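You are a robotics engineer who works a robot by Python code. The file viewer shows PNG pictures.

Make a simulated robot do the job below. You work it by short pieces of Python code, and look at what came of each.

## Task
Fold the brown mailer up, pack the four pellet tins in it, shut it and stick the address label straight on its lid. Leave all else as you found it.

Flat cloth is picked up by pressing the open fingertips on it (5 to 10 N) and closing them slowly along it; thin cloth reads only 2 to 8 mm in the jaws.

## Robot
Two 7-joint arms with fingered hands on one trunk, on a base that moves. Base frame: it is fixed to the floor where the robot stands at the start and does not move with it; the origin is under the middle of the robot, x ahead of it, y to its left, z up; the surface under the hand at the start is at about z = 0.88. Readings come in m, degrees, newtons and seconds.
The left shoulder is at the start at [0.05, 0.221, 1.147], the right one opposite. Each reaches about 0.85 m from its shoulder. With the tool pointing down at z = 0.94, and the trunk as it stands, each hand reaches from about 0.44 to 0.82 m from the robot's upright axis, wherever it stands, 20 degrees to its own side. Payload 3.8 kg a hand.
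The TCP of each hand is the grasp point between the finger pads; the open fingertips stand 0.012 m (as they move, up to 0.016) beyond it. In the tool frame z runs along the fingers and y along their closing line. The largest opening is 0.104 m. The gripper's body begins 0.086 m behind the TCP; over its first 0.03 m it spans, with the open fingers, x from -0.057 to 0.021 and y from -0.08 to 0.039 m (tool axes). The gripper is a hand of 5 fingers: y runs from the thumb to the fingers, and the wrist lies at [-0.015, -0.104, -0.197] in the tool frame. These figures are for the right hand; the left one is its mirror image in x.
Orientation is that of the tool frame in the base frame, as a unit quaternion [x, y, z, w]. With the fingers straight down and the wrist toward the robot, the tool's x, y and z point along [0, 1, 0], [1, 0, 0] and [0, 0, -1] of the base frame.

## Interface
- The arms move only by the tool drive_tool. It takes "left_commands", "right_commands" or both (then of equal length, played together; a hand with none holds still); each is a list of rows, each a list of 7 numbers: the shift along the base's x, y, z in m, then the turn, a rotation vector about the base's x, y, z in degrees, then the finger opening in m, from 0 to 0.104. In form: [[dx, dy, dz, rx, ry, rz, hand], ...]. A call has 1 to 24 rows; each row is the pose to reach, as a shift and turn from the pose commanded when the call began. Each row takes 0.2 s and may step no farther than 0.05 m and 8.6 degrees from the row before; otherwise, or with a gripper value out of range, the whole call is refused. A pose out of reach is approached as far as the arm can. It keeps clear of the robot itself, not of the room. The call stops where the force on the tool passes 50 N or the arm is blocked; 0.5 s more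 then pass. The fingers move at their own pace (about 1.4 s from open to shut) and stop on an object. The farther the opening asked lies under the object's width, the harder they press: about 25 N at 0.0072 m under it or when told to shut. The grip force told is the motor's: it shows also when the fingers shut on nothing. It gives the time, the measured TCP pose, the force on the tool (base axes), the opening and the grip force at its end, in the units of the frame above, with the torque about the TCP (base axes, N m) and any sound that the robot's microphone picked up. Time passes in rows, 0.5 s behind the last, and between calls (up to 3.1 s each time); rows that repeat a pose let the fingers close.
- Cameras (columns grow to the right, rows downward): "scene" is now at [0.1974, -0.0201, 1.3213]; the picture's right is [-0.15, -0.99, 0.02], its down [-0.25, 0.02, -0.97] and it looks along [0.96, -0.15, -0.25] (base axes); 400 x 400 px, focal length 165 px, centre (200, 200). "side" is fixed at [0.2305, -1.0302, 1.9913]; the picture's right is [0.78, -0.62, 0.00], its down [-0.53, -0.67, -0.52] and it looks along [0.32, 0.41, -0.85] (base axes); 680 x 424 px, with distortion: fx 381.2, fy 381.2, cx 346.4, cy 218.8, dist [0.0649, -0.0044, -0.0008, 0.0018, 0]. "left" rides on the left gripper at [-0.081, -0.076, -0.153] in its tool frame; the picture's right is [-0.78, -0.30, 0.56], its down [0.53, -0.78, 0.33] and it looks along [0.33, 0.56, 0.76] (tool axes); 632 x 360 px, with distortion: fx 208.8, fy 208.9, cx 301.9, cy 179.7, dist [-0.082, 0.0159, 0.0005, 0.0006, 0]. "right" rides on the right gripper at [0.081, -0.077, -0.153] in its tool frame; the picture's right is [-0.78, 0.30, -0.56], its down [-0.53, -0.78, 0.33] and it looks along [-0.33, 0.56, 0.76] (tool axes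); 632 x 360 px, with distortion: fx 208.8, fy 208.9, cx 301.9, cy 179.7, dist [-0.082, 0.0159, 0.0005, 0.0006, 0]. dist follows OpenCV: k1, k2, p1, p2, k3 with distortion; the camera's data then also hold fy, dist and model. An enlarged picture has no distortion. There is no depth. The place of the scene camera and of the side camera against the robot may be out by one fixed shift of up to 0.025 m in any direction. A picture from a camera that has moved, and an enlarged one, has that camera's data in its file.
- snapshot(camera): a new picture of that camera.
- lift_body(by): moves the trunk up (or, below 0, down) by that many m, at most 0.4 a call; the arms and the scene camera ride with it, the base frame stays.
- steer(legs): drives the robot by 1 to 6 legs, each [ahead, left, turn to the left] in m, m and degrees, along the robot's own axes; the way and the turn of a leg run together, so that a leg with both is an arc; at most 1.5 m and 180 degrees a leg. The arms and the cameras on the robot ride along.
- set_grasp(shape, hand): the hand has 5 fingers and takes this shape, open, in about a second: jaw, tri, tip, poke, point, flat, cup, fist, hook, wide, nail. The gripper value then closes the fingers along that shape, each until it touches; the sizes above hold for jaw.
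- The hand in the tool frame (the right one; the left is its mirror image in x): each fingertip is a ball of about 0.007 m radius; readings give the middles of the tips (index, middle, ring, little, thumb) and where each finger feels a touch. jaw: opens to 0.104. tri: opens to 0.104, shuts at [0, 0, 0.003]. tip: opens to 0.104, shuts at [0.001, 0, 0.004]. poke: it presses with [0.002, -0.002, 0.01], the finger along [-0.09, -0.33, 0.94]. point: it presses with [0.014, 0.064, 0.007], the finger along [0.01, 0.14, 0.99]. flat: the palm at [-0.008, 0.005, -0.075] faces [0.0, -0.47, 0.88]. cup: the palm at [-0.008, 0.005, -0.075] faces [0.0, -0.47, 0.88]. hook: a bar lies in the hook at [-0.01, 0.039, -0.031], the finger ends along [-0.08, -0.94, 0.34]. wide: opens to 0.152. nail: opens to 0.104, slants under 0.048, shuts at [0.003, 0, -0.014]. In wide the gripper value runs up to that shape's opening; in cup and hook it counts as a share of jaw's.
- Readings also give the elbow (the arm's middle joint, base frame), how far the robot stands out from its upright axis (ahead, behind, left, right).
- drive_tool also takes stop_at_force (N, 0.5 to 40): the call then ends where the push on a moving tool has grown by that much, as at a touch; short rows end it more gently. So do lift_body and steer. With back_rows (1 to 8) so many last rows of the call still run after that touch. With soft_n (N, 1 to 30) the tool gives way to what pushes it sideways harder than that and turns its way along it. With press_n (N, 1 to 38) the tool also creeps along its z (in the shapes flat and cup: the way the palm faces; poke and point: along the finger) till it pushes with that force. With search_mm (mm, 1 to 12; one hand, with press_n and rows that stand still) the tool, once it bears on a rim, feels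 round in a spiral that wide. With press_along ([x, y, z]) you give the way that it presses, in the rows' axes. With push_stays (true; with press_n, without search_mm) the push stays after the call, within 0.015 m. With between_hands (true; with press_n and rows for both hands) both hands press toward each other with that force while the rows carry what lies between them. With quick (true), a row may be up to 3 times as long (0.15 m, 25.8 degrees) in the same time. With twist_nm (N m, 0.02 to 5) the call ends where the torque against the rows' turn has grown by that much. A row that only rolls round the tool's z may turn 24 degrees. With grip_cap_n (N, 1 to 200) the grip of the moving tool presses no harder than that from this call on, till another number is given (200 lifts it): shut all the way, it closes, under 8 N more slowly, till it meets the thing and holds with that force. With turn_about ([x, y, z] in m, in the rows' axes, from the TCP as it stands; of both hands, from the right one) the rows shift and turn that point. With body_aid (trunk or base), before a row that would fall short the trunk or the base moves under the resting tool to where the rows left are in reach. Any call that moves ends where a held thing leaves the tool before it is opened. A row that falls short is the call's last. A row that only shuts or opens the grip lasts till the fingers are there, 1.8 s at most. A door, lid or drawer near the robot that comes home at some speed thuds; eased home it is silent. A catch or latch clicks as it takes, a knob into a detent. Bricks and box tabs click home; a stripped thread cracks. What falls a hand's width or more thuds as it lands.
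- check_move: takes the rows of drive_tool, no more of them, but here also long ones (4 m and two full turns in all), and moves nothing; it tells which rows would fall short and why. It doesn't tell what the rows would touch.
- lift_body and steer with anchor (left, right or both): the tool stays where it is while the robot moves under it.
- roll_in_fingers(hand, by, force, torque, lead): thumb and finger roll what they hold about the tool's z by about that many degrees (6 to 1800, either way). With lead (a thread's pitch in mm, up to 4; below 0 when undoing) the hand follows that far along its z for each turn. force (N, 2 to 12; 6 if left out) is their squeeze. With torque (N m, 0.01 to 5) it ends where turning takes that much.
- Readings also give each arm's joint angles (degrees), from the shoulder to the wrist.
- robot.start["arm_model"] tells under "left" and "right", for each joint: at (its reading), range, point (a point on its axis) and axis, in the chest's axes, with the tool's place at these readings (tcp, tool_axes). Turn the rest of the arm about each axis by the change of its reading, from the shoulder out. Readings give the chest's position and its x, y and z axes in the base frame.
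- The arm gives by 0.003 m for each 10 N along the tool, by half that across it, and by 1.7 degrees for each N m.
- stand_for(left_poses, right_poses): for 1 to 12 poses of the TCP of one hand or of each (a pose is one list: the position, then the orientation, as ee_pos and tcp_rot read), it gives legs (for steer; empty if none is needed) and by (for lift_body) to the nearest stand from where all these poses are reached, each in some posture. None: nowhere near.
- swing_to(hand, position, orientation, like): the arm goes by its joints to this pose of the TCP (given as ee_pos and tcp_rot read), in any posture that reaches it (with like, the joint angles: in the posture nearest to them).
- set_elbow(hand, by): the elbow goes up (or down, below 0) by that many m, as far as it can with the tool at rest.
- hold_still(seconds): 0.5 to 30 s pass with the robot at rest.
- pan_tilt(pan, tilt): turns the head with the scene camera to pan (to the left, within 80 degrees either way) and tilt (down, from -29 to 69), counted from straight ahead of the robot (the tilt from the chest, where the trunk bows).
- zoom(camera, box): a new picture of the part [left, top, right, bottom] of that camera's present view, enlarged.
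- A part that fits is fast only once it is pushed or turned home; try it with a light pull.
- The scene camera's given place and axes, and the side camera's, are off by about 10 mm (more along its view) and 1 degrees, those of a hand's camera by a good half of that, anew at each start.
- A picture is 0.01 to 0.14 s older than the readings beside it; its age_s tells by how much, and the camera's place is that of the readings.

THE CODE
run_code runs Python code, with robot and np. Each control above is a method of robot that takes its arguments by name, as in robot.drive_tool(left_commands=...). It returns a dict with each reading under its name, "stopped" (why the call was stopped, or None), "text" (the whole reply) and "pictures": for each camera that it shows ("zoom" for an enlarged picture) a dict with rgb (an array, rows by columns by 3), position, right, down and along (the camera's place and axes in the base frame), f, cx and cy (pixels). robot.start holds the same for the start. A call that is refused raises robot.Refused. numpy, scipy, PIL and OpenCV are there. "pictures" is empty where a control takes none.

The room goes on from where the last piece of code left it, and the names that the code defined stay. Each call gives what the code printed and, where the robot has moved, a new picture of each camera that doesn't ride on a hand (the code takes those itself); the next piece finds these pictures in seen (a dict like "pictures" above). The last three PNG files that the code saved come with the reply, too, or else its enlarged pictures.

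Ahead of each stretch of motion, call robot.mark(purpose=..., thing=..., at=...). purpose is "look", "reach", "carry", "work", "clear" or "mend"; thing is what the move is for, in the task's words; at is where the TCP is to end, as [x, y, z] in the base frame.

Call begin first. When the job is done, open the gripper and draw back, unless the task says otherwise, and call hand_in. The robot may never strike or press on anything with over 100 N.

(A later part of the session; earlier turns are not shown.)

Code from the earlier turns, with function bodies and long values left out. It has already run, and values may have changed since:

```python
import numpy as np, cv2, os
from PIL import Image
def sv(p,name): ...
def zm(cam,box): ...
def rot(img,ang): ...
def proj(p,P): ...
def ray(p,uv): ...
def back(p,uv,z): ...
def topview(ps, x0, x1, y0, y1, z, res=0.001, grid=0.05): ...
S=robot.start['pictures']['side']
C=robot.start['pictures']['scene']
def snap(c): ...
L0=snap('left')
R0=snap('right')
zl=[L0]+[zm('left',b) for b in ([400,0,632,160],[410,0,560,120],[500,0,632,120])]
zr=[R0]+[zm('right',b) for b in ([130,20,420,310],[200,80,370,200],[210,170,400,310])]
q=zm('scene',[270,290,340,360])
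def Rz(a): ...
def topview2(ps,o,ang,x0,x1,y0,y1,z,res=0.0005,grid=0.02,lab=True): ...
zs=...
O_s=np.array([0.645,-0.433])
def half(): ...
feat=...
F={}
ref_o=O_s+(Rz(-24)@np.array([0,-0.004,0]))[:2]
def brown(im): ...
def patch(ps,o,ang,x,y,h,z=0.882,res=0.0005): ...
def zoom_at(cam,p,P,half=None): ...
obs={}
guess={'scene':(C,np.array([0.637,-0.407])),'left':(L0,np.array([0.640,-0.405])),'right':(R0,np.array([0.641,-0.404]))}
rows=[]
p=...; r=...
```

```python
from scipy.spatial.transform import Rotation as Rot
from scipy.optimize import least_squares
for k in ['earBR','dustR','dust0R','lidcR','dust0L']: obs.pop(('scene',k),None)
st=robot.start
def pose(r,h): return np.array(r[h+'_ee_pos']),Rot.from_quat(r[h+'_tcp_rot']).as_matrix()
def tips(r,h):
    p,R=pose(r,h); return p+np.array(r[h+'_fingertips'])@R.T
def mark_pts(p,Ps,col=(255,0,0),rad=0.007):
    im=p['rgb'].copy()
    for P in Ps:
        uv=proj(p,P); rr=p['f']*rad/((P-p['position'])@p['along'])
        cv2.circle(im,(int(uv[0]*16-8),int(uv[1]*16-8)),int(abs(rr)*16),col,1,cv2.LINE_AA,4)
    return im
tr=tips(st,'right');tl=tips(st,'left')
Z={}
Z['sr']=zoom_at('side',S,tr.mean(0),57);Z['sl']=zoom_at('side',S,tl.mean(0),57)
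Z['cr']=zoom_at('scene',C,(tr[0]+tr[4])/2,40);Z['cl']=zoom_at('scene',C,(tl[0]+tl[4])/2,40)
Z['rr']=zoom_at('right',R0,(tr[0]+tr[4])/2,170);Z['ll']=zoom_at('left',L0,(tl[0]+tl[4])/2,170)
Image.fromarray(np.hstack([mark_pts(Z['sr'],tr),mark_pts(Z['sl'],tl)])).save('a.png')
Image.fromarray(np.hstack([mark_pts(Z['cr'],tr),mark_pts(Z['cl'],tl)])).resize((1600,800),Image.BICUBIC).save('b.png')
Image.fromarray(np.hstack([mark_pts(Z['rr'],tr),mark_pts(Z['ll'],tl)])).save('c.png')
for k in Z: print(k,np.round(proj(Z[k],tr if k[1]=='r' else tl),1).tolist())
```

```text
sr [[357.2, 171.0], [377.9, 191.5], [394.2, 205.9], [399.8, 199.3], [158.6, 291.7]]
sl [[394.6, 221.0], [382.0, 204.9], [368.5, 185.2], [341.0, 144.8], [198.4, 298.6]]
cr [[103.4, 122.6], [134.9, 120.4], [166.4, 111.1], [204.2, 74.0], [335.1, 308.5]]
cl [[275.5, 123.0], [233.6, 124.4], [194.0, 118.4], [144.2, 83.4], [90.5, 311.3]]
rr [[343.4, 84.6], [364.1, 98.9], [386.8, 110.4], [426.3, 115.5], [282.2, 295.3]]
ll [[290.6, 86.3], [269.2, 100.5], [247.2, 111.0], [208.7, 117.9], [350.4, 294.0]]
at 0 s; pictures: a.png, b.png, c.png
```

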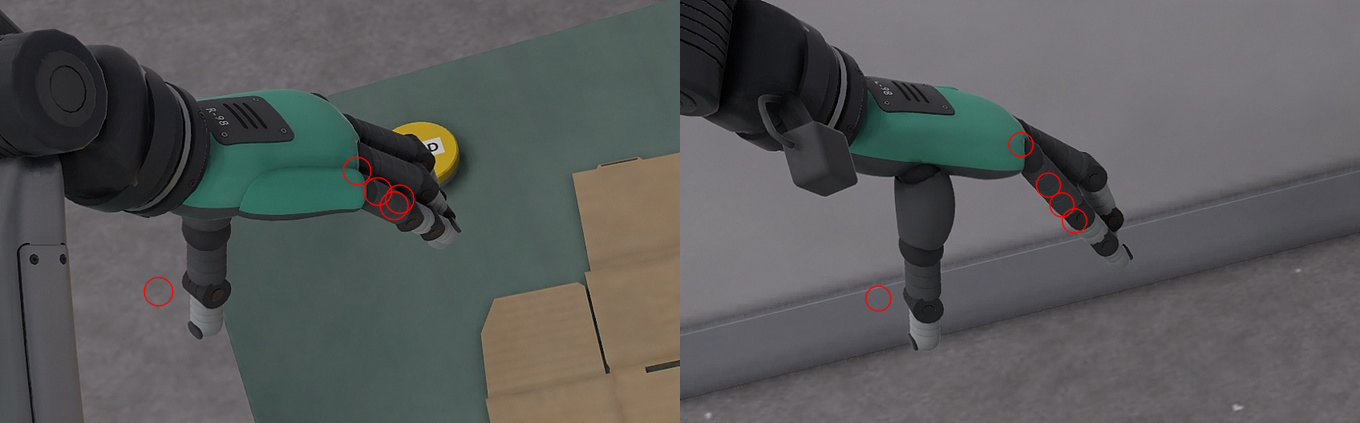

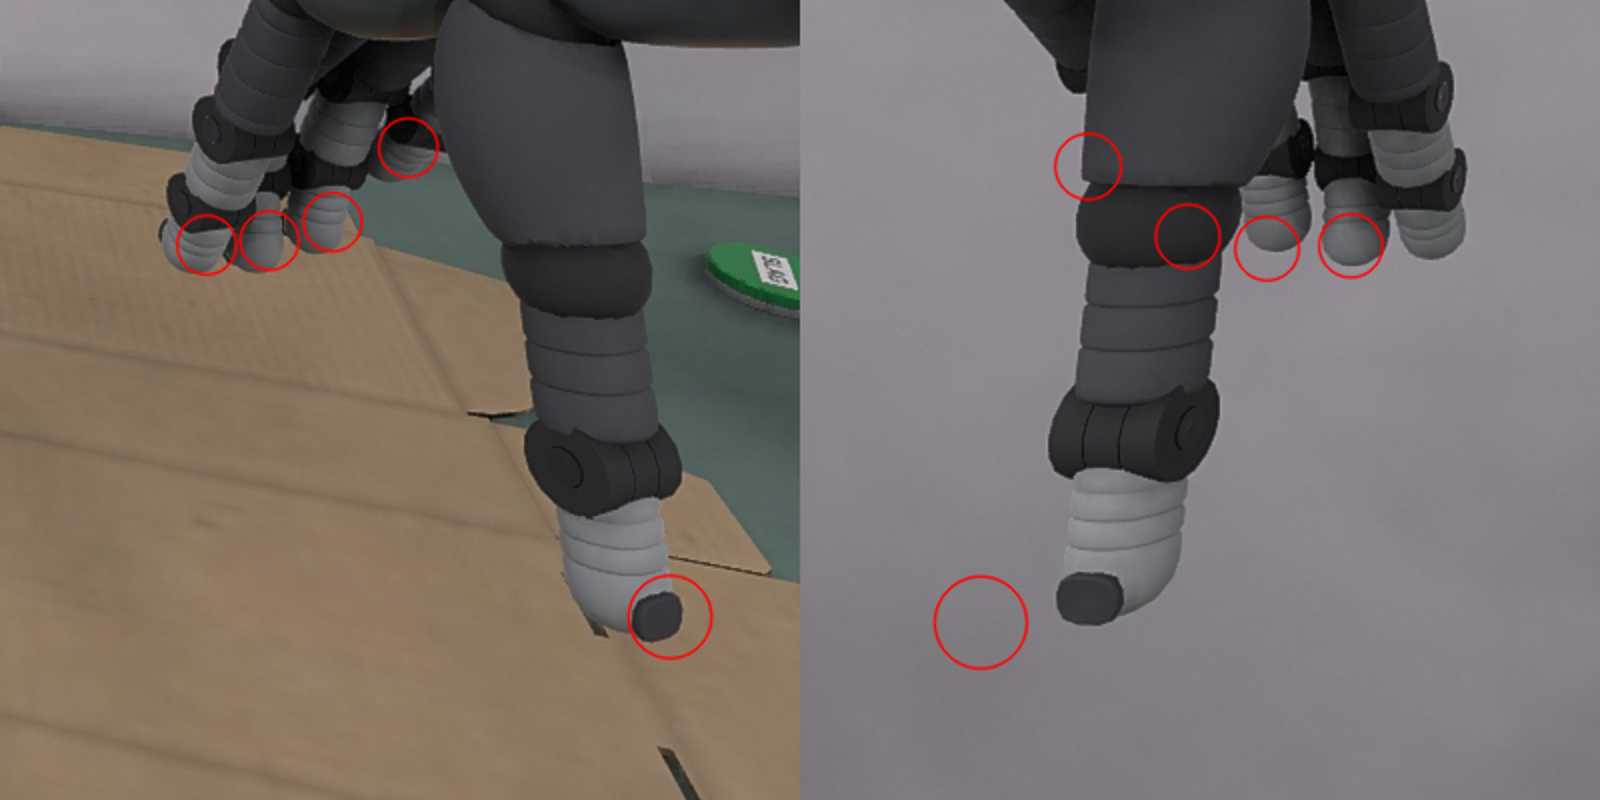

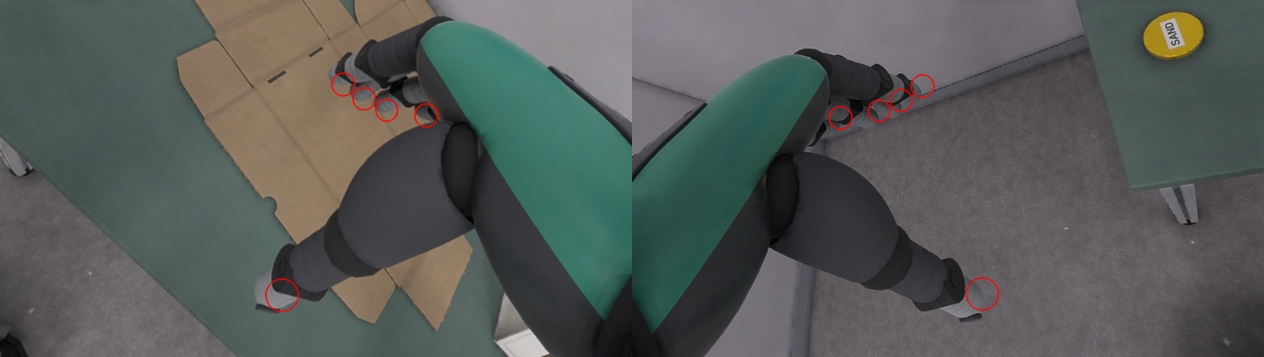

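```python
tipobs=[('side',ray(Z['sr'],(205,323)),tr[4]),('side',ray(Z['sl'],(245,337)),tl[4]),('side',ray(Z['sl'],(437,255)),tl[0]),
('scene',ray(Z['cr'],(96.5,121.5)),tr[0]),('scene',ray(Z['cr'],(127,122)),tr[1]),('scene',ray(Z['cr'],(159,113)),tr[2]),('scene',ray(Z['cr'],(306,295)),tr[4]),
('scene',ray(Z['cl'],(315,114.5)),tl[0]),('scene',ray(Z['cl'],(275.5,118.5)),tl[1]),('scene',ray(Z['cl'],(238.5,111)),tl[2]),('scene',ray(Z['cl'],(160,287)),tl[4]),
('right',ray(Z['rr'],(271,292)),tr[4]),('right',ray(Z['rr'],(339,77)),tr[0]),('left',ray(Z['ll'],(341,301)),tl[4]),('left',ray(Z['ll'],(288,83)),tl[0])]
cams={'side':S,'scene':C,'left':L0,'right':R0}; cn=list(cams); fn=list(F)
def ba(flat=True,zprior=None):
    def unpack(x):
        c={n:(x[6*i:6*i+3],Rot.from_rotvec(x[6*i+3:6*i+6]).as_matrix()) for i,n in enumerate(cn)}
        P=x[25:].reshape(-1,3); return c,x[24],P
    def res(x):
        c,z,P=unpack(x); r=[]
        for (cam,k),d in obs.items():
            v=P[fn.index(k)]-cams[cam]['position']-c[cam][0]; dist=np.linalg.norm(v)
            r+=list((v/dist-c[cam][1]@d)*dist/0.0006)
        for cam,d,T in tipobs:
            v=T-cams[cam]['position']-c[cam][0]; dist=np.linalg.norm(v)
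            r+=list((v/dist-c[cam][1]@d)*dist/0.002)
        for i,n in enumerate(cn):
            sp,sa=(0.018,0.012) if i<2 else (0.004,0.007)
            r+=list(x[6*i:6*i+3]/sp)+list(x[6*i+3:6*i+6]/sa)
        r+=list((P[:,2]-z)/(0.0003 if flat else 0.01))
        if zprior: r.append((z-zprior)/0.0005)
        return np.array(r)
    x0=np.r_[np.zeros(24),0.882,np.array([np.r_[0.64,-0.405,0.882]+Rz(-24)@np.r_[np.array(F[k])/1000,0] for k in fn]).ravel()]
    s=least_squares(res,x0,loss='soft_l1'); return unpack(s.x),s
for flat in (False,True):
    (c,z,P),s=ba(flat)
    print('z',z,'cost',s.cost); 
    for n in cn: print(n,np.round(c[n][0]*1000,1),np.round(np.degrees(Rot.from_matrix(c[n][1]).as_rotvec()),2))
    if not flat: print({k:round((P[i,2]-z)*1000,1) for i,k in enumerate(fn)})
M=np.array([F[k] for k in fn])/1000
A=np.c_[M[:,0]+1j*M[:,1],np.ones(len(M))]; sol=np.linalg.lstsq(A,P[:,0]+1j*P[:,1],rcond=None)[0]
print('scale',abs(sol[0]),'ang',np.degrees(np.angle(sol[0])),'o',sol[1]); print(np.round(np.abs(A@sol-(P[:,0]+1j*P[:,1]))*1000,1))
```

```text
z 0.8794099074889903 cost 19.972842756822615
side [-11.2   8.9  18.7] [ 0.27  0.15 -0.02]
scene [-20.5   8.    3.8] [-0.45 -0.82  0.45]
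left [ 0.9 -4.9 -0.3] [-0.07  0.22 -0.39]
right [ 1.3 -6.9 -4.9] [-0.28  0.36  0.33]
{'slot1L': np.float64(-0.0), 'slot1R': np.float64(0.0), 'slot2L': np.float64(-0.3), 'slot2R': np.float64(-0.9), 'iwAL': np.float64(1.2), 'iwAR': np.float64(0.3), 'iwBL': np.float64(-0.4), 'iwBR': np.float64(-0.3), 'earFL': np.float64(0.0), 'earFR': np.float64(-0.1), 'earBL': np.float64(1.1), 'earBR': np.float64(0.0), 'earFbL': np.float64(-0.6), 'earFbR': np.float64(-0.4), 'earBbL': np.float64(0.8), 'earBbR': np.float64(0.0), 'dustL': np.float64(0.9), 'dustR': np.float64(0.0), 'dust0L': np.float64(-2.2), 'dust0R': np.float64(-0.0), 'lidcL': np.float64(0.9), 'lidcR': np.float64(0.0), 'tuckL': np.float64(0.3), 'tuckR': np.float64(0.0), 'notch': np.float64(-0.5)}
z 0.8786263833446325 cost 24.34929853419125
side [-9.   9.2 21.7] [ 0.19  0.3  -0.03]
scene [-20.1   7.7   4.4] [-0.43 -0.7   0.48]
left [ 1.3 -5.3  0.2] [-0.05  0.4  -0.29]
right [ 1.5 -7.  -5.1] [-0.28  0.44  0.34]
scale 1.0218277540376324 ang -24.127866275067795 o (0.6376940237284512-0.4105899832541961j)
[0.3 0.4 0.6 0.1 0.3 0.9 1.1 0.5 0.4 0.9 0.4 0.5 0.9 0.3 0.4 0.6 0.8 0.4
 2.2 0.3 0.8 0.5 1.7 0.8 0.7]
at 0 s; pictures: none, as the robot has not moved
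```

```python
# corrections: side in world axes; moving cameras in their own axes
CORR={}
for n in cn:
    p=cams[n]; Rc=np.stack([p['right'],p['down'],p['along']],1)
    CORR[n]=(Rc.T@c[n][0], Rc.T@c[n][1]@Rc)
def fix(p,cam):
    if p.get('fixed'): return p
    q=dict(p); Rc=np.stack([p['right'],p['down'],p['along']],1); t,Rr=CORR[cam]
    q['position']=p['position']+Rc@t; R2=Rc@Rr
    q['right'],q['down'],q['along']=R2[:,0],R2[:,1],R2[:,2]; q['fixed']=True; q['cam']=cam; q['raw']=p; return q
def tri(*a):
    A=np.zeros((3,3));b=np.zeros(3)
    for p,uv in a:
        d=ray(p,uv);M=np.eye(3)-np.outer(d,d);A+=M;b+=M@p['position']
    X=np.linalg.solve(A,b); e=[np.linalg.norm(np.cross(X-p['position'],ray(p,uv))) for p,uv in a]
    return X,np.round(np.array(e)*1000,1)
BO=np.array([0.6377,-0.4106,0.877]);BA=-24.13
def b2w(P): return BO+np.asarray(P,float)@Rz(BA).T
def w2b(P): return (np.asarray(P,float)-BO)@Rz(BA)
Z1=fix(zm('scene',[330,240,400,310]),'scene');Z2=fix(zm('scene',[180,205,246,271]),'scene')
Z3=fix(zm('side',[350,245,530,424]),'side');Z4=fix(zm('side',[340,80,420,160]),'side')
Z5=fix(zm('right',[380,250,490,360]),'right');Z6=fix(zm('right',[255,20,365,85]),'right')
Image.fromarray(np.hstack([Z1['rgb'],Z2['rgb']])).resize((1600,800),Image.BICUBIC).save('a.png')
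Image.fromarray(np.hstack([Z5['rgb'],Z6['rgb']])).save('b.png')
Image.fromarray(Z4['rgb']).resize((1360,846),Image.BICUBIC).save('c.png')
```

```text
at 0 s; pictures: a.png, b.png, c.png
```

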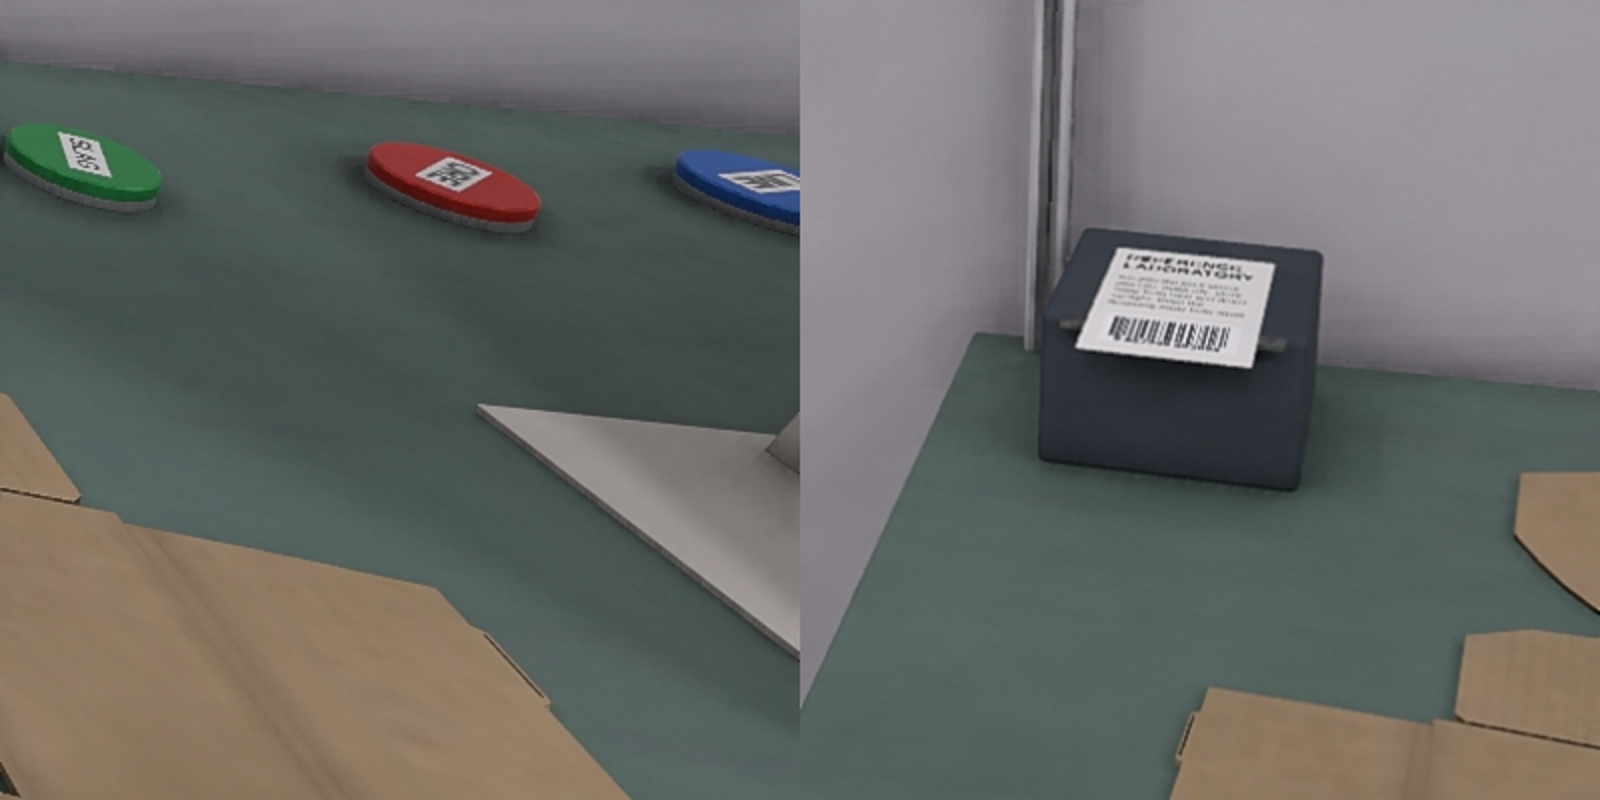

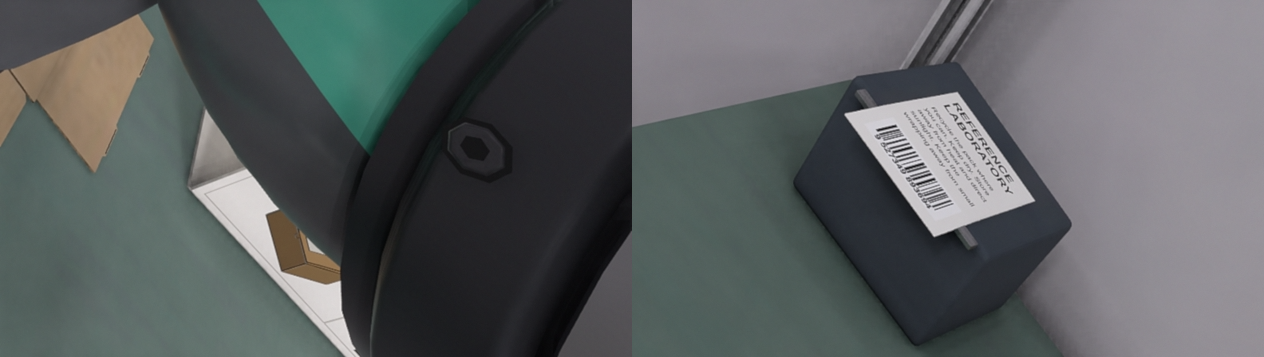

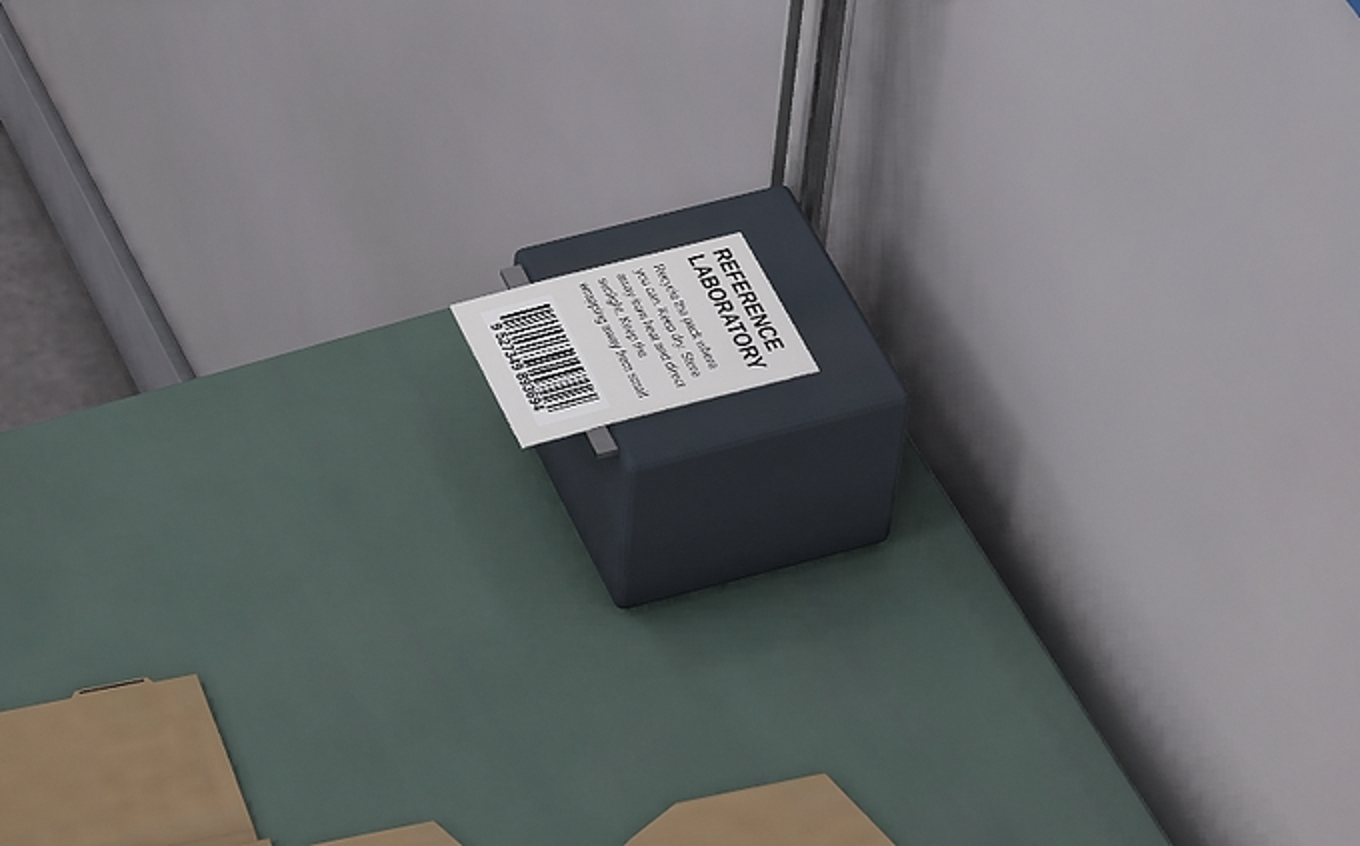

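```python
np.set_printoptions(precision=4,suppress=True,linewidth=160)
Sf=fix(S,'side');Cf=fix(C,'scene');Lf=fix(L0,'left');Rf=fix(R0,'right')
def show(n,X,e=None): print(n,'world',X,'box',w2b(X),e)
h=lambda u,v,o=0:((u-o)/2,v/2)
lab=[]
for n,a,b,cc in [('FL',(1075,347),(450,305),(845,112)),('FR',(1251,368),(523,447),(935,237)),('BL',(1117,247),(740,233),(957,92)),('BR',(1276,263),(819,371),(1036,201))]:
    X,e=tri((Z2,h(*a,800)),(Z4,h(*b)),(Z6,(cc[0]-632,cc[1])));show('label'+n,X,e);lab.append(X)
print([np.linalg.norm(lab[i]-lab[j]) for i,j in((0,1),(2,3),(0,2),(1,3))])
show('disp FR bottom',*tri((Z2,h(1296,490,800)),(Z4,h(622,608)),(Z6,(917-632,345))))
show('disp BR top',*tri((Z2,h(1322,253,800)),(Z4,h(904,392)),(Z6,(1072-632,224))))
show('disp BL top',*tri((Z2,h(1087,228,800)),(Z4,h(781,184)),(Z6,(959-632,63))))
show('bar R',*tri((Z2,h(1284,345,800)),(Z4,h(607,452)),(Z6,(973-632,246))))
for n,a,b in [('slag',(84,155),(375,34)),('ore',(453,175),(448,134)),('lime',(762,182),(527,231))]:
    show(n,*tri((Z1,h(*a)),(Z3,b)))
show('stand foot back',back(Z1,h(478,407),0.88))
show('stand front L',*tri((Z3,(157,161)),(Z5,(189,188))))
show('stand front L',back(Z3,(157,161),0.88))
fl=back(Z3,(157,161),0.88); 
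for z in (1.0,1.05,1.1,1.15,1.2): X=back(Z3,(297,27),z); print(z,X,(X-fl)@Rz(-17.5))
show('sand',*tri((Cf,(188,299.5)),(Lf,(433.5,138.5)),(Rf,(163.5,102))))
show('table FL',*tri((Cf,(142,349)),(Lf,(409,224)),(Rf,(33,101))))
show('table front',back(Sf,(311,423),0.877));show('table front',back(Sf,(260,250),0.877))
show('table BL',back(Z2,h(975,333,800),0.877));show('table back',back(Sf,(600,423),0.877))
Zr=fix(zm('side',[0,60,330,380]),'side')
for z in (0.15,0.2,0.25,0.3): print('base front',z,back(Zr,(318,310),z),back(Zr,(290,265),z),back(Zr,(165,345),z))
```

```text
labelFL world [ 0.9663 -0.1502  0.952 ] box [0.1934 0.372  0.075 ] [0.4 0.1 0.5]
labelFR world [ 0.9408 -0.2225  0.9514] box [0.1997 0.2956 0.0744] [0.5 0.5 0.4]
labelBL world [ 1.0743 -0.1887  0.9523] box [0.3078 0.381  0.0753] [0.4 0.3 0.2]
labelBR world [ 1.048  -0.2614  0.953 ] box [0.3134 0.3039 0.076 ] [0.2 0.1 0.2]
[np.float64(0.07660687812886441), np.float64(0.0773229887873131), np.float64(0.11468208092408844), np.float64(0.11400096001800902)]
disp FR bottom world [ 0.9663 -0.2536  0.8784] box [0.2357 0.2776 0.0014] [0.6 0.1 0.6]
disp BR top world [ 1.0648 -0.2885  0.9513] box [0.3399 0.286  0.0743] [1.2 1.3 0.2]
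disp BL top world [ 1.1038 -0.179   0.9516] box [0.3307 0.4019 0.0746] [0.9 0.5 1. ]
bar R world [ 0.963  -0.2427  0.9508] box [0.2283 0.2863 0.0738] [0.4 0.4 0.1]
slag world [ 0.8152 -0.8177  0.8871] box [ 0.3285 -0.299   0.0101] [0.6 0.6]
ore world [ 0.7852 -0.9718  0.8863] box [ 0.3641 -0.4518  0.0093] [0.6 0.6]
lime world [ 0.7677 -1.1111  0.8848] box [ 0.405  -0.5862  0.0078] [0.3 0.3]
stand foot back world [ 0.6591 -0.8151  0.88  ] box [ 0.1849 -0.3605  0.003 ] None
stand front L world [ 0.4768 -0.7663  0.8789] box [-0.0014 -0.3904  0.0019] [0.1 0.1]
stand front L world [ 0.4766 -0.7666  0.88  ] box [-0.0015 -0.3907  0.003 ] None
1.0 [ 0.6891 -0.7721  1.    ] [0.2043 0.0586 0.12  ]
1.05 [ 0.666  -0.7844  1.05  ] [0.186 0.04  0.17 ]
1.1 [ 0.643  -0.7967  1.1   ] [0.1677 0.0213 0.22  ]
1.15 [ 0.6199 -0.809   1.15  ] [0.1494 0.0027 0.27  ]
1.2 [ 0.5968 -0.8212  1.2   ] [ 0.1311 -0.016   0.32  ]
sand world [ 0.6148 -0.0479  0.8905] box [-0.1692  0.3217  0.0135] [0.8 0.6 0.8]
table FL world [0.502  0.0751 0.8713] box [-0.3224  0.3878 -0.0057] [2.5 2.2 1.9]
table front world [ 0.1862 -0.9055  0.877 ] box [-0.2097 -0.6363  0.    ] None
table front world [ 0.3458 -0.3932  0.877 ] box [-0.2735 -0.1034  0.    ] None
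table BL world [ 1.145  -0.1278  0.877 ] box [0.3474 0.4655 0.    ] None
table back world [ 0.7683 -1.3546  0.877 ] box [ 0.5051 -0.8081  0.    ] None
base front 0.15 [ 0.2132 -0.1412  0.15  ] [0.2215 0.0941 0.15  ] [-0.298   0.0945  0.15  ]
base front 0.2 [ 0.2135 -0.1648  0.2   ] [0.2215 0.0642 0.2   ] [-0.284   0.0646  0.2   ]
base front 0.25 [ 0.2137 -0.1885  0.25  ] [0.2215 0.0342 0.25  ] [-0.2701  0.0347  0.25  ]
base front 0.3 [ 0.2139 -0.2121  0.3   ] [0.2215 0.0043 0.3   ] [-0.2561  0.0047  0.3   ]
at 0 s; pictures: 131_zoom.png
```

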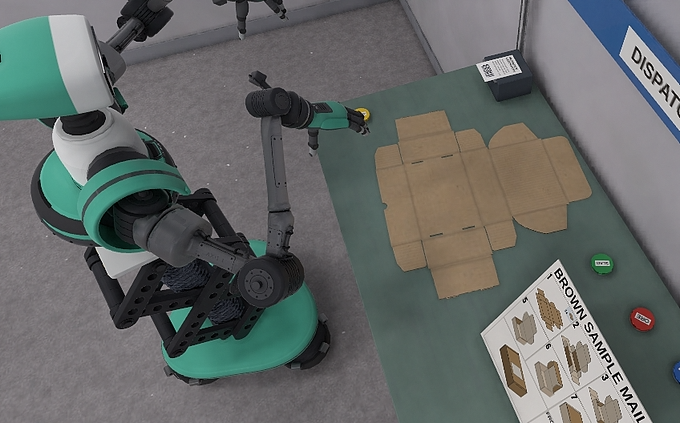

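```python
def backy(p,uv,y):
    d=ray(p,uv); return p['position']+(y-p['position'][1])/d[1]*d
for uv in [(205,192),(243,255),(190,245),(128,105)]:
    print(uv,backy(Zr,uv,0.1),backy(Zr,uv,-0.1))
AM=robot.start['arm_model']
def rotm(ax,a):
    x,y,z=ax;K=np.array([[0,-z,y],[z,0,-x],[-y,x,0]]);return np.eye(3)+np.sin(a)*K+(1-np.cos(a))*K@K
for hnd in AM:
    m=AM[hnd]; m['ax']=np.array(m['axis'])/np.linalg.norm(m['axis'],axis=1)[:,None]; m['pt']=np.array(m['point']); m['q0']=np.array(m['at']); m['rg']=np.array(m['range'])
    U,_,V=np.linalg.svd(np.array(m['tool_axes']).T); m['R0']=U@V
def fk(hnd,q):
    m=AM[hnd];R=np.eye(3);t=np.zeros(3);pts=[];axs=[]
    for i in range(7):
        pts.append(R@m['pt'][i]+t);axs.append(R@m['ax'][i])
        Ri=rotm(m['ax'][i],np.radians(q[i]-m['q0'][i])); t=t+R@(m['pt'][i]-Ri@m['pt'][i]);R=R@Ri
    return R@np.array(m['tcp'])+t,R@m['R0'],np.array(pts),np.array(axs)
def ik(hnd,p,R,q,chest,it=80,marg=3,qref=None):
    cp,cR=chest; p=cR.T@(p-cp);R=cR.T@R; q=np.array(q,float); rg=AM[hnd]['rg']; lo,hi=rg[:,0]+marg,rg[:,1]-marg
    for k in range(it):
        P,Rr,pts,axs=fk(hnd,q); e=np.r_[p-P,0.2*Rot.from_matrix(R@Rr.T).as_rotvec()]
        if np.linalg.norm(e)<2e-4: break
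        J=np.vstack([np.cross(axs,P-pts).T,0.2*axs.T]); n=np.linalg.norm(e); 
        if n>0.08:e=e*0.08/n
        w=np.ones(7)
        for _ in range(3):
            Jw=J*w; dq=np.degrees(w*(Jw.T@np.linalg.solve(Jw@Jw.T+1e-4*np.eye(6),e)))
            bad=((q+dq>hi)|(q+dq<lo))&(w>0)
            if not bad.any():break
            w[bad]=0
        q=np.clip(q+dq,lo,hi)
    P,Rr,pts,axs=fk(hnd,q); err=np.linalg.norm(np.r_[p-P,0.2*Rot.from_matrix(R@Rr.T).as_rotvec()])
    return q,err,pts@cR.T+cp
R00=np.array([[0,1,0],[1,0,0],[0,0,-1.]])
def ori(yaw,pitch=0,roll=0):  # in box frame
    return Rz(yaw)@Rot.from_euler('x',roll,degrees=True).as_matrix()@Rot.from_euler('y',-pitch,degrees=True).as_matrix()@R00
ch0=(np.array(st['chest position']),np.array(st['chest axes']).T)
tests={'left':[('front',(-0.14,0.07,0.02),(-15,25)),('front up',(-0.02,0.07,0.07),(-15,0)),('dust',(0.22,0.16,0.02),(-50,25)),('lid up',(0.03,0.1,0.2),(-50,25)),('side',(-0.03,0.27,0.02),(-80,25)),('side up',(0,0.12,0.16),(-90,0)),('side in',(0,0.09,0.03),(-90,-10)),('side in2',(0,0.09,0.03),(0,0)),('hold',(0,0.05,0.01),(-60,0)),('sand',(-0.169,0.322,0.01),(0,0)),('label',(0.21,0.334,0.075),(0,60)),('tuck',(0.08,0,0.3),(-20,40))]}
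tests['right']=[(n,(p[0],-p[1],p[2]),(-o[0],o[1])) for n,p,o in tests['left'] if n not in('sand','label')]
for D,dz in ((0.54,0),(0.54,0.08),(0.54,0.15),(0.6,0),(0.6,0.08)):
    print('D',D,'dz',dz)
    ch=(ch0[0]+np.array([-D,0,dz-0.877]),ch0[1])
    for hnd in tests:
        for n,p,o in tests[hnd]:
            q,e,pts=ik(hnd,np.array(p),ori(*o),AM[hnd]['q0'],ch)
            if (D,dz)==(0.54,0.08) or e>0.002: print('  ',hnd,n,np.round(q),round(e,3),'elbow',np.round(pts[3],2))
```

```text
(205, 192) [0.1403 0.1    0.7557] [ 0.1548 -0.1     0.98  ]
(243, 255) [0.1091 0.1    0.3745] [ 0.1292 -0.1     0.6668]
(190, 245) [0.0071 0.1    0.5761] [ 0.0453 -0.1     0.8325]
(128, 105) [0.1264 0.1    1.1358] [ 0.1434 -0.1     1.2923]
D 0.54 dz 0
   left front [ 65.  42. -84. 131.   7. -84.  76.] 0.075 elbow [-0.29  0.39  0.15]
   left sand [ 51. 107. -61. 139.  59. -43.  51.] 0.017 elbow [-0.52  0.51  0.32]
   right front [ 109.   53. -109.  138. -135.   66.  -98.] 0.077 elbow [-0.29 -0.44  0.3 ]
   right dust [  98.   38. -114.   69. -113.   -2. -158.] 0.071 elbow [-0.24 -0.38  0.26]
   right lid up [ 123.   60. -108.  112.  -90.   26. -168.] 0.022 elbow [-0.33 -0.46  0.33]
   right side up [ 129.   52. -113.  124. -110.   44. -154.] 0.162 elbow [-0.31 -0.44  0.36]
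   right side in [ 103.   43.  -99.  113. -112.   58. -166.] 0.131 elbow [-0.26 -0.4   0.29]
   right hold [ 111.   40. -116.  104. -100.   33. -164.] 0.031 elbow [-0.25 -0.39  0.31]
D 0.54 dz 0.08
   left front [ 40.  56. -80. 138. -20. -66.  80.] 0.0 elbow [-0.39  0.45  0.2 ]
   left front up [ 63.  40. -64. 112.  38. -75.  49.] 0.0 elbow [-0.29  0.39  0.22]
   left dust [ 74.  14. -50.  17. 116. -47. -84.] 0.015 elbow [-0.22  0.27  0.25]
   left lid up [ 59.  52. -45. 107.  80. -47. -10.] 0.0 elbow [-0.32  0.44  0.24]
   left side [ 43.  57. -42.  73. 128. -72. -91.] 0.0 elbow [-0.37  0.45  0.22]
   left side up [ 72.  37. -49.  83.  95. -88. -51.] 0.0 elbow [-0.26  0.38  0.26]
   left side in [ 67.  30. -61.  78.  83. -78. -52.] 0.0 elbow [-0.25  0.35  0.23]
   left side in2 [ 61.  38. -68. 106.  29. -78.  63.] 0.0 elbow [-0.29  0.38  0.21]
   left hold [ 60.  36. -62.  91.  69. -57. -16.] 0.0 elbow [-0.28  0.37  0.2 ]
   left sand [ 35. 101. -62. 137.  28. -39.  73.] 0.0 elbow [-0.49  0.51  0.38]
   left label [ 37.   3.  19.  63. -78.  20.  72.] 0.0 elbow [-0.33  0.25  0.11]
   left tuck [ 75.  33. -59. 110.  19. -60.  54.] 0.0 elbow [-0.25  0.36  0.26]
   right front [  17.   60.  -37.  138. -153.   50. -132.] 0.079 elbow [-0.44 -0.47  0.19]
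   right front up [  56.   37.  -57.  112. -145.   79. -135.] 0.0 elbow [-0.3  -0.38  0.2 ]
   right dust [  93.   30. -123.   60.  -99.   -9. -167.] 0.069 elbow [-0.23 -0.35  0.31]
   right lid up [ 133.   53. -135.  111.  -89.    6. -168.] 0.015 elbow [-0.32 -0.44  0.44]
   right side [ -59.  102.   26.  113. -123.  -18. -169.] 0.13 elbow [-0.41 -0.5   0.35]
   right side up [ 141.   41. -142.  121. -119.   17. -153.] 0.129 elbow [-0.3  -0.4   0.49]
   right side in [ 105.   39. -109.  111. -116.   51. -163.] 0.133 elbow [-0.25 -0.39  0.37]
   right side in2 [  54.   35.  -59.  106. -155.   80. -122.] 0.0 elbow [-0.3  -0.37  0.18]
   right hold [ 102.   36. -119.   97. -101.   26. -169.] 0.021 elbow [-0.24 -0.37  0.35]
   right tuck [  81.   35.  -65.  110. -160.   58. -121.] 0.0 elbow [-0.24 -0.37  0.29]
D 0.54 dz 0.15
   left dust [ 62.  23. -54.  39. 113. -32. -77.] 0.048 elbow [-0.25  0.31  0.27]
   right front [   6.   53.  -35.  125. -153.   35. -143.] 0.088 elbow [-0.47 -0.45  0.23]
   right dust [  83.   25. -122.   48. -107.  -16. -161.] 0.071 elbow [-0.23 -0.32  0.34]
   right side [ -55.  142.    2.   87. -137.  -49. -143.] 0.064 elbow [-0.27 -0.4   0.5 ]
   right side up [ 125.   44. -128.  117. -110.   32. -167.] 0.122 elbow [-0.28 -0.41  0.51]
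   right side in [  94.   39. -120.  102. -137.   27. -160.] 0.107 elbow [-0.25 -0.38  0.39]
   right hold [ 105.   25. -137.   88.  -95.    8. -168.] 0.016 elbow [-0.22 -0.33  0.43]
   right tuck [  99.   42.  -93.  109. -159.   52. -101.] 0.042 elbow [-0.25 -0.39  0.42]
D 0.6 dz 0
   left dust [ 68.  22. -39.  46.  85. -40. -54.] 0.065 elbow [-0.3   0.31  0.15]
   right front [  94.   56.  -96.  132. -142.   63. -107.] 0.059 elbow [-0.36 -0.45  0.25]
   right dust [  98.   27. -121.   54. -103.   -7. -159.] 0.09 elbow [-0.28 -0.33  0.25]
   right lid up [ 137.   46. -131.  102.  -92.    9. -157.] 0.04 elbow [-0.37 -0.42  0.39]
   right side [  85.   70. -117.   97. -120.  -34. -169.] 0.168 elbow [-0.43 -0.49  0.23]
   right side up [ 136.   46. -120.  116. -108.   39. -154.] 0.176 elbow [-0.36 -0.41  0.39]
   right side in [  98.   39.  -91.  103. -113.   61. -167.] 0.155 elbow [-0.3  -0.38  0.27]
   right hold [ 100.   37. -103.   93. -105.   40. -166.] 0.049 elbow [-0.3  -0.37  0.27]
D 0.6 dz 0.08
   left dust [ 72.  12. -37.  20.  98. -39. -79.] 0.059 elbow [-0.28  0.26  0.24]
   right front [  91.   49. -110.  126. -161.   61.  -93.] 0.05 elbow [-0.34 -0.42  0.31]
   right dust [  87.   24. -118.   43. -122.  -15. -145.] 0.087 elbow [-0.28 -0.31  0.29]
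   right lid up [ 113.   51. -113.   99.  -95.   15. -169.] 0.028 elbow [-0.35 -0.43  0.39]
   right side [  61.   74.  -84.  104. -136.   -5. -168.] 0.146 elbow [-0.46 -0.49  0.29]
   right side up [ 137.   37. -144.  110. -123.    8. -153.] 0.134 elbow [-0.35 -0.39  0.48]
   right side in [ 100.   37. -103.  102. -117.   52. -164.] 0.155 elbow [-0.3  -0.37  0.35]
   right hold [ 106.   28. -127.   87. -102.   18. -162.] 0.042 elbow [-0.28 -0.34  0.37]
at 0 s; pictures: none, as the robot has not moved
```

```python
last=robot.start
LOG=[]
def upd(r):
    global last
    last=r; LOG.append({k:v for k,v in r.items() if k!='pictures'}); return r
def chest(r=None):
    r=r or last; return np.array(r['chest position']),np.array(r['chest axes']).T
robot.mark(purpose='reach',thing='brown mailer',at=[0.62,-0.45,1.05])
r=upd(robot.lift_body(by=0.08)); print(r['text'])
ch=chest()
pt=np.array([0.55,-0.14,1.08]);Rt=ori(55,0)
q0=np.array(last['right_joint angles'])
q1,e,pts=ik('right',pt,Rt,[60,38,-58,95,65,-65,-10],ch);print(q1,e)
for s in np.linspace(0,1,11):
    P,Rr,pts,_=fk('right',q0+(q1-q0)*s);print(round(s,1),ch[0]+ch[1]@P)
```

```text
t: 1.6
left_ee_pos: [0.4964, 0.1468, 1.2179]
left_tcp_rot: [0.707, 0.707, -0.003, -0.001]
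left_wrist_force: [0.1, -0.3, -0.1]
left_torque: [-0.02, 0.02, 0.02]
left_gripper_width: 0.1037
left_gripper_force: 0.0
left_shape: jaw
left_fingertips: [[-0.0059, 0.058, 0.0032], [0.0117, 0.0592, 0.0035], [0.0276, 0.0601, 0.0001], [0.0432, 0.0575, -0.0187], [0.0004, -0.0592, 0.0015]]
left_joint angles: [76.1, 32.1, -36.0, 108.2, 50.0, -115.1, 44.9]
left_elbow: [0.2787, 0.3613, 1.1814]
right_ee_pos: [0.4551, -0.2702, 1.1935]
right_tcp_rot: [0.707, 0.707, -0.001, -0.002]
right_wrist_force: [0.5, -0.4, 0.1]
right_torque: [0.01, 0.0, -0.01]
right_gripper_width: 0.1036
right_gripper_force: 0.1
right_shape: jaw
right_fingertips: [[0.0056, 0.058, 0.003], [-0.0118, 0.0592, 0.0038], [-0.028, 0.0594, 0.0001], [-0.0428, 0.0573, -0.0198], [-0.0006, -0.0593, 0.0026]]
right_joint angles: [72.3, 66.1, -36.6, 119.3, -108.8, 97.8, -138.4]
right_elbow: [0.1594, -0.4794, 1.2059]
trunk travel left (down, up): [-0.305, 0.151]
robot x, y, heading: [-0.0013, -0.0014, 0.2]
stands out: [0.573, 0.316, 0.438, 0.559]
chest position: [-0.0116, 0.0001, 1.2343]
chest axes: [[0.9981, 0.0, -0.0613], [0.0, 1.0, 0.0001], [0.0613, -0.0001, 0.9981]]
head pan, tilt: [-8.7, 6.3]
[ 69.5426  42.6032 -49.2565  91.2565  81.6392 -77.5785 -15.4739] 5.262497297246598e-05
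0.0 [ 0.455  -0.2703  1.1936]
0.1 [ 0.4507 -0.1633  1.2143]
0.2 [ 0.4364 -0.086   1.2805]
0.3 [ 0.4396 -0.0589  1.3711]
0.4 [ 0.4776 -0.0817  1.4496]
0.5 [ 0.5472 -0.1344  1.4802]
0.6 [ 0.6253 -0.1874  1.4457]
0.7 [ 0.6803 -0.2159  1.355 ]
0.8 [ 0.687  -0.2099  1.2394]
0.9 [ 0.6388 -0.1777  1.1377]
1.0 [ 0.5499 -0.14    1.08  ]
at 2 s; pictures: scene, side
```

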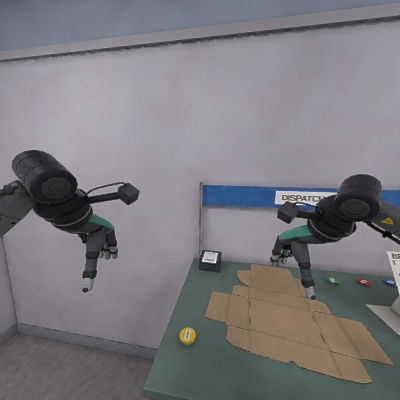

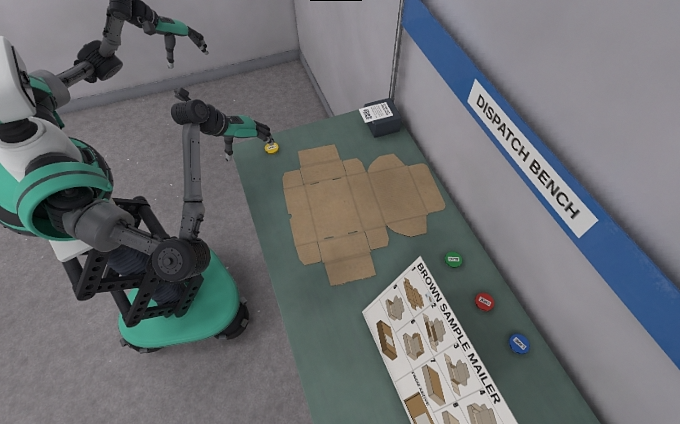

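```python
def quat(R): return Rot.from_matrix(R).as_quat().tolist()
def brief(r=None,hs=('left','right')):
    r=r or last
    print('t',r['t'],'stopped:',r['stopped'])
    for h in hs:
        p,R=pose(r,h)
        print(h,'box',np.round(w2b(p)*1000,1),'F(box)',np.round(np.array(r[h+'_wrist_force'])@Rz(BA),1),'w',r[h+'_gripper_width'],'gf',r[h+'_gripper_force'],r[h+'_shape'],'q',r[h+'_joint angles'])
    known=('t:','left_ee','left_tcp','left_wrist','left_torque','left_grip','left_shape','left_fingertips','left_joint','left_elbow','right_ee','right_tcp','right_wrist','right_torque','right_grip','right_shape','right_fingertips','right_joint','right_elbow','trunk travel','robot x','stands out','chest','head pan')
    for l in r['text'].split('\n'):
        if not l.startswith(known): print('  >',l)
robot.mark(purpose='reach',thing='brown mailer',at=[0.53,-0.16,1.10])
try:
    r=upd(robot.swing_to(hand='right',position=[0.53,-0.16,1.10],orientation=quat(ori(55,0)),like=q1.tolist())); brief()
except robot.Refused as e: print('refused',e)
```

```text
t 6.6 stopped: None
left box [-357.2  450.4  342.1] F(box) [-0.2  0.   0.9] w 0.1037 gf 0.0 jaw q [76.7, 31.9, -35.9, 108.0, 50.1, -115.4, 44.9]
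right box [-199.8  184.8  224.3] F(box) [ 0.1 -0.1 -0.3] w 0.1038 gf 0.0 jaw q [68.1, 46.2, -44.7, 95.9, 83.3, -81.0, -14.5]
at 7 s; pictures: scene, side
```

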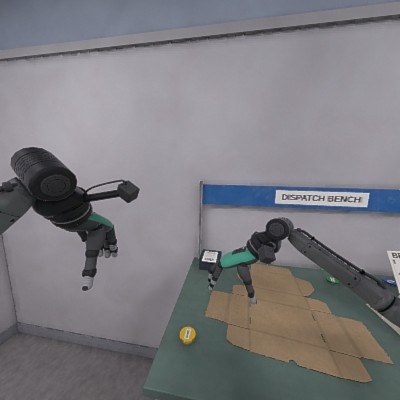

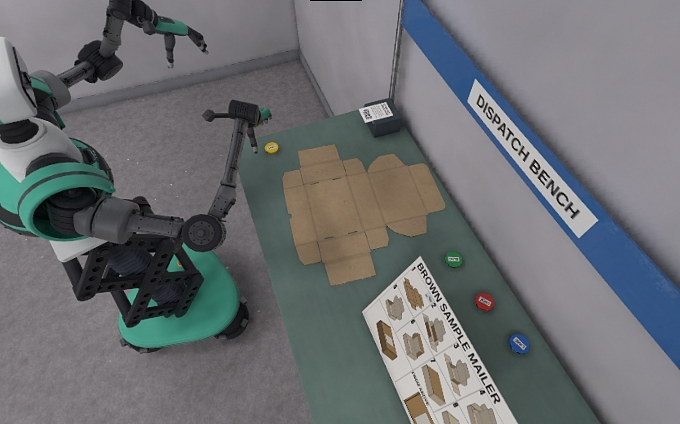

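```python
def leg_to(xy,hd):
    x,y,h=last['robot x, y, heading']; d=Rz(-h)[:2,:2]@(np.array(xy[:2])-[x,y]); th=np.radians(hd-h)
    V=np.eye(2) if abs(th)<1e-4 else np.array([[np.sin(th),-(1-np.cos(th))],[1-np.cos(th),np.sin(th)]])/th
    v=np.linalg.solve(V,d); return [float(v[0]),float(v[1]),float(hd-h)]
tgt=b2w([-0.52,0,0]); leg=leg_to(tgt,BA); print(tgt,leg)
robot.mark(purpose='reach',thing='brown mailer',at=b2w([0.01,-0.16,0.22]).tolist())
r=upd(robot.steer(legs=[leg])); brief(); print(r['robot x, y, heading'])
r=upd(robot.pan_tilt(pan=0,tilt=36))
r=upd(robot.set_grasp(shape='nail',hand='left')); brief(); print(r['left_fingertips'])
```

```text
[ 0.1631 -0.198   0.877 ] [0.20314988274028623, -0.15945307719306798, -24.33]
t 9.4 stopped: None
left box [-20.  148.1 341.8] F(box) [0.7 0.3 0.4] w 0.1037 gf 0.1 jaw q [76.5, 32.0, -36.0, 108.3, 49.9, -115.2, 45.0]
right box [  13.9 -157.4  223.4] F(box) [ 1.1 -0.7  0.1] w 0.1038 gf 0.1 jaw q [68.0, 46.2, -44.7, 96.0, 83.1, -80.9, -14.5]
[0.1678, -0.195, -24.1]
t 11.6 stopped: None
left box [-20.9 149.9 341.4] F(box) [-0.2 -0.6  0.1] w 0.0976 gf 0.0 nail q [76.6, 32.0, -36.0, 108.3, 49.9, -115.3, 45.0]
right box [  13. -156.  222.] F(box) [-0.2  0.  -1. ] w 0.1038 gf 0.0 jaw q [68.1, 46.2, -44.7, 96.0, 83.1, -80.9, -14.5]
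[[-0.0007, 0.0573, 0.0019], [0.0084, -0.0027, -0.0428], [0.0252, -0.007, -0.0497], [0.0371, -0.0079, -0.0547], [0.0004, -0.0592, 0.0015]]
at 12 s; pictures: scene, side
```

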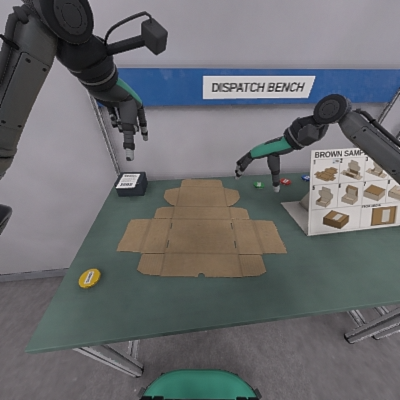

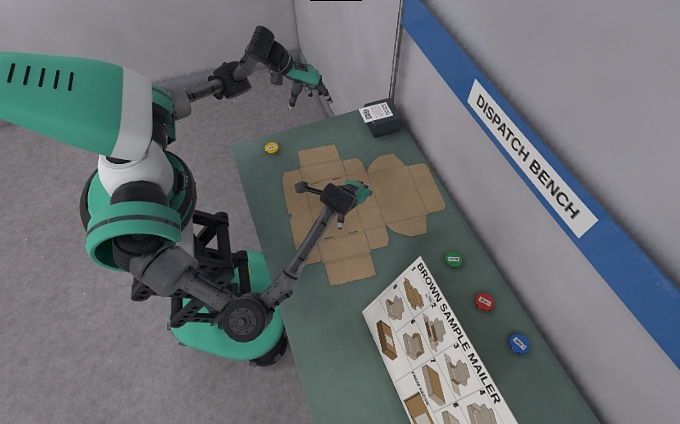

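```python
p1=zm('scene',[305,140,400,240]); p2=zm('scene',[345,170,400,230])
Image.fromarray(np.hstack([p1['rgb'],p2['rgb']])).resize((1600,800),Image.BICUBIC).save('a.png')
L1=snap('left');R1=snap('right');C1=snap('scene');S1=snap('side')
Image.fromarray(np.hstack([L1['rgb'],R1['rgb']])).save('b.png')
sv(zm('side',[265,45,355,115]),'c.png')
```

```text
at 19 s; pictures: a.png, b.png, c.png
```

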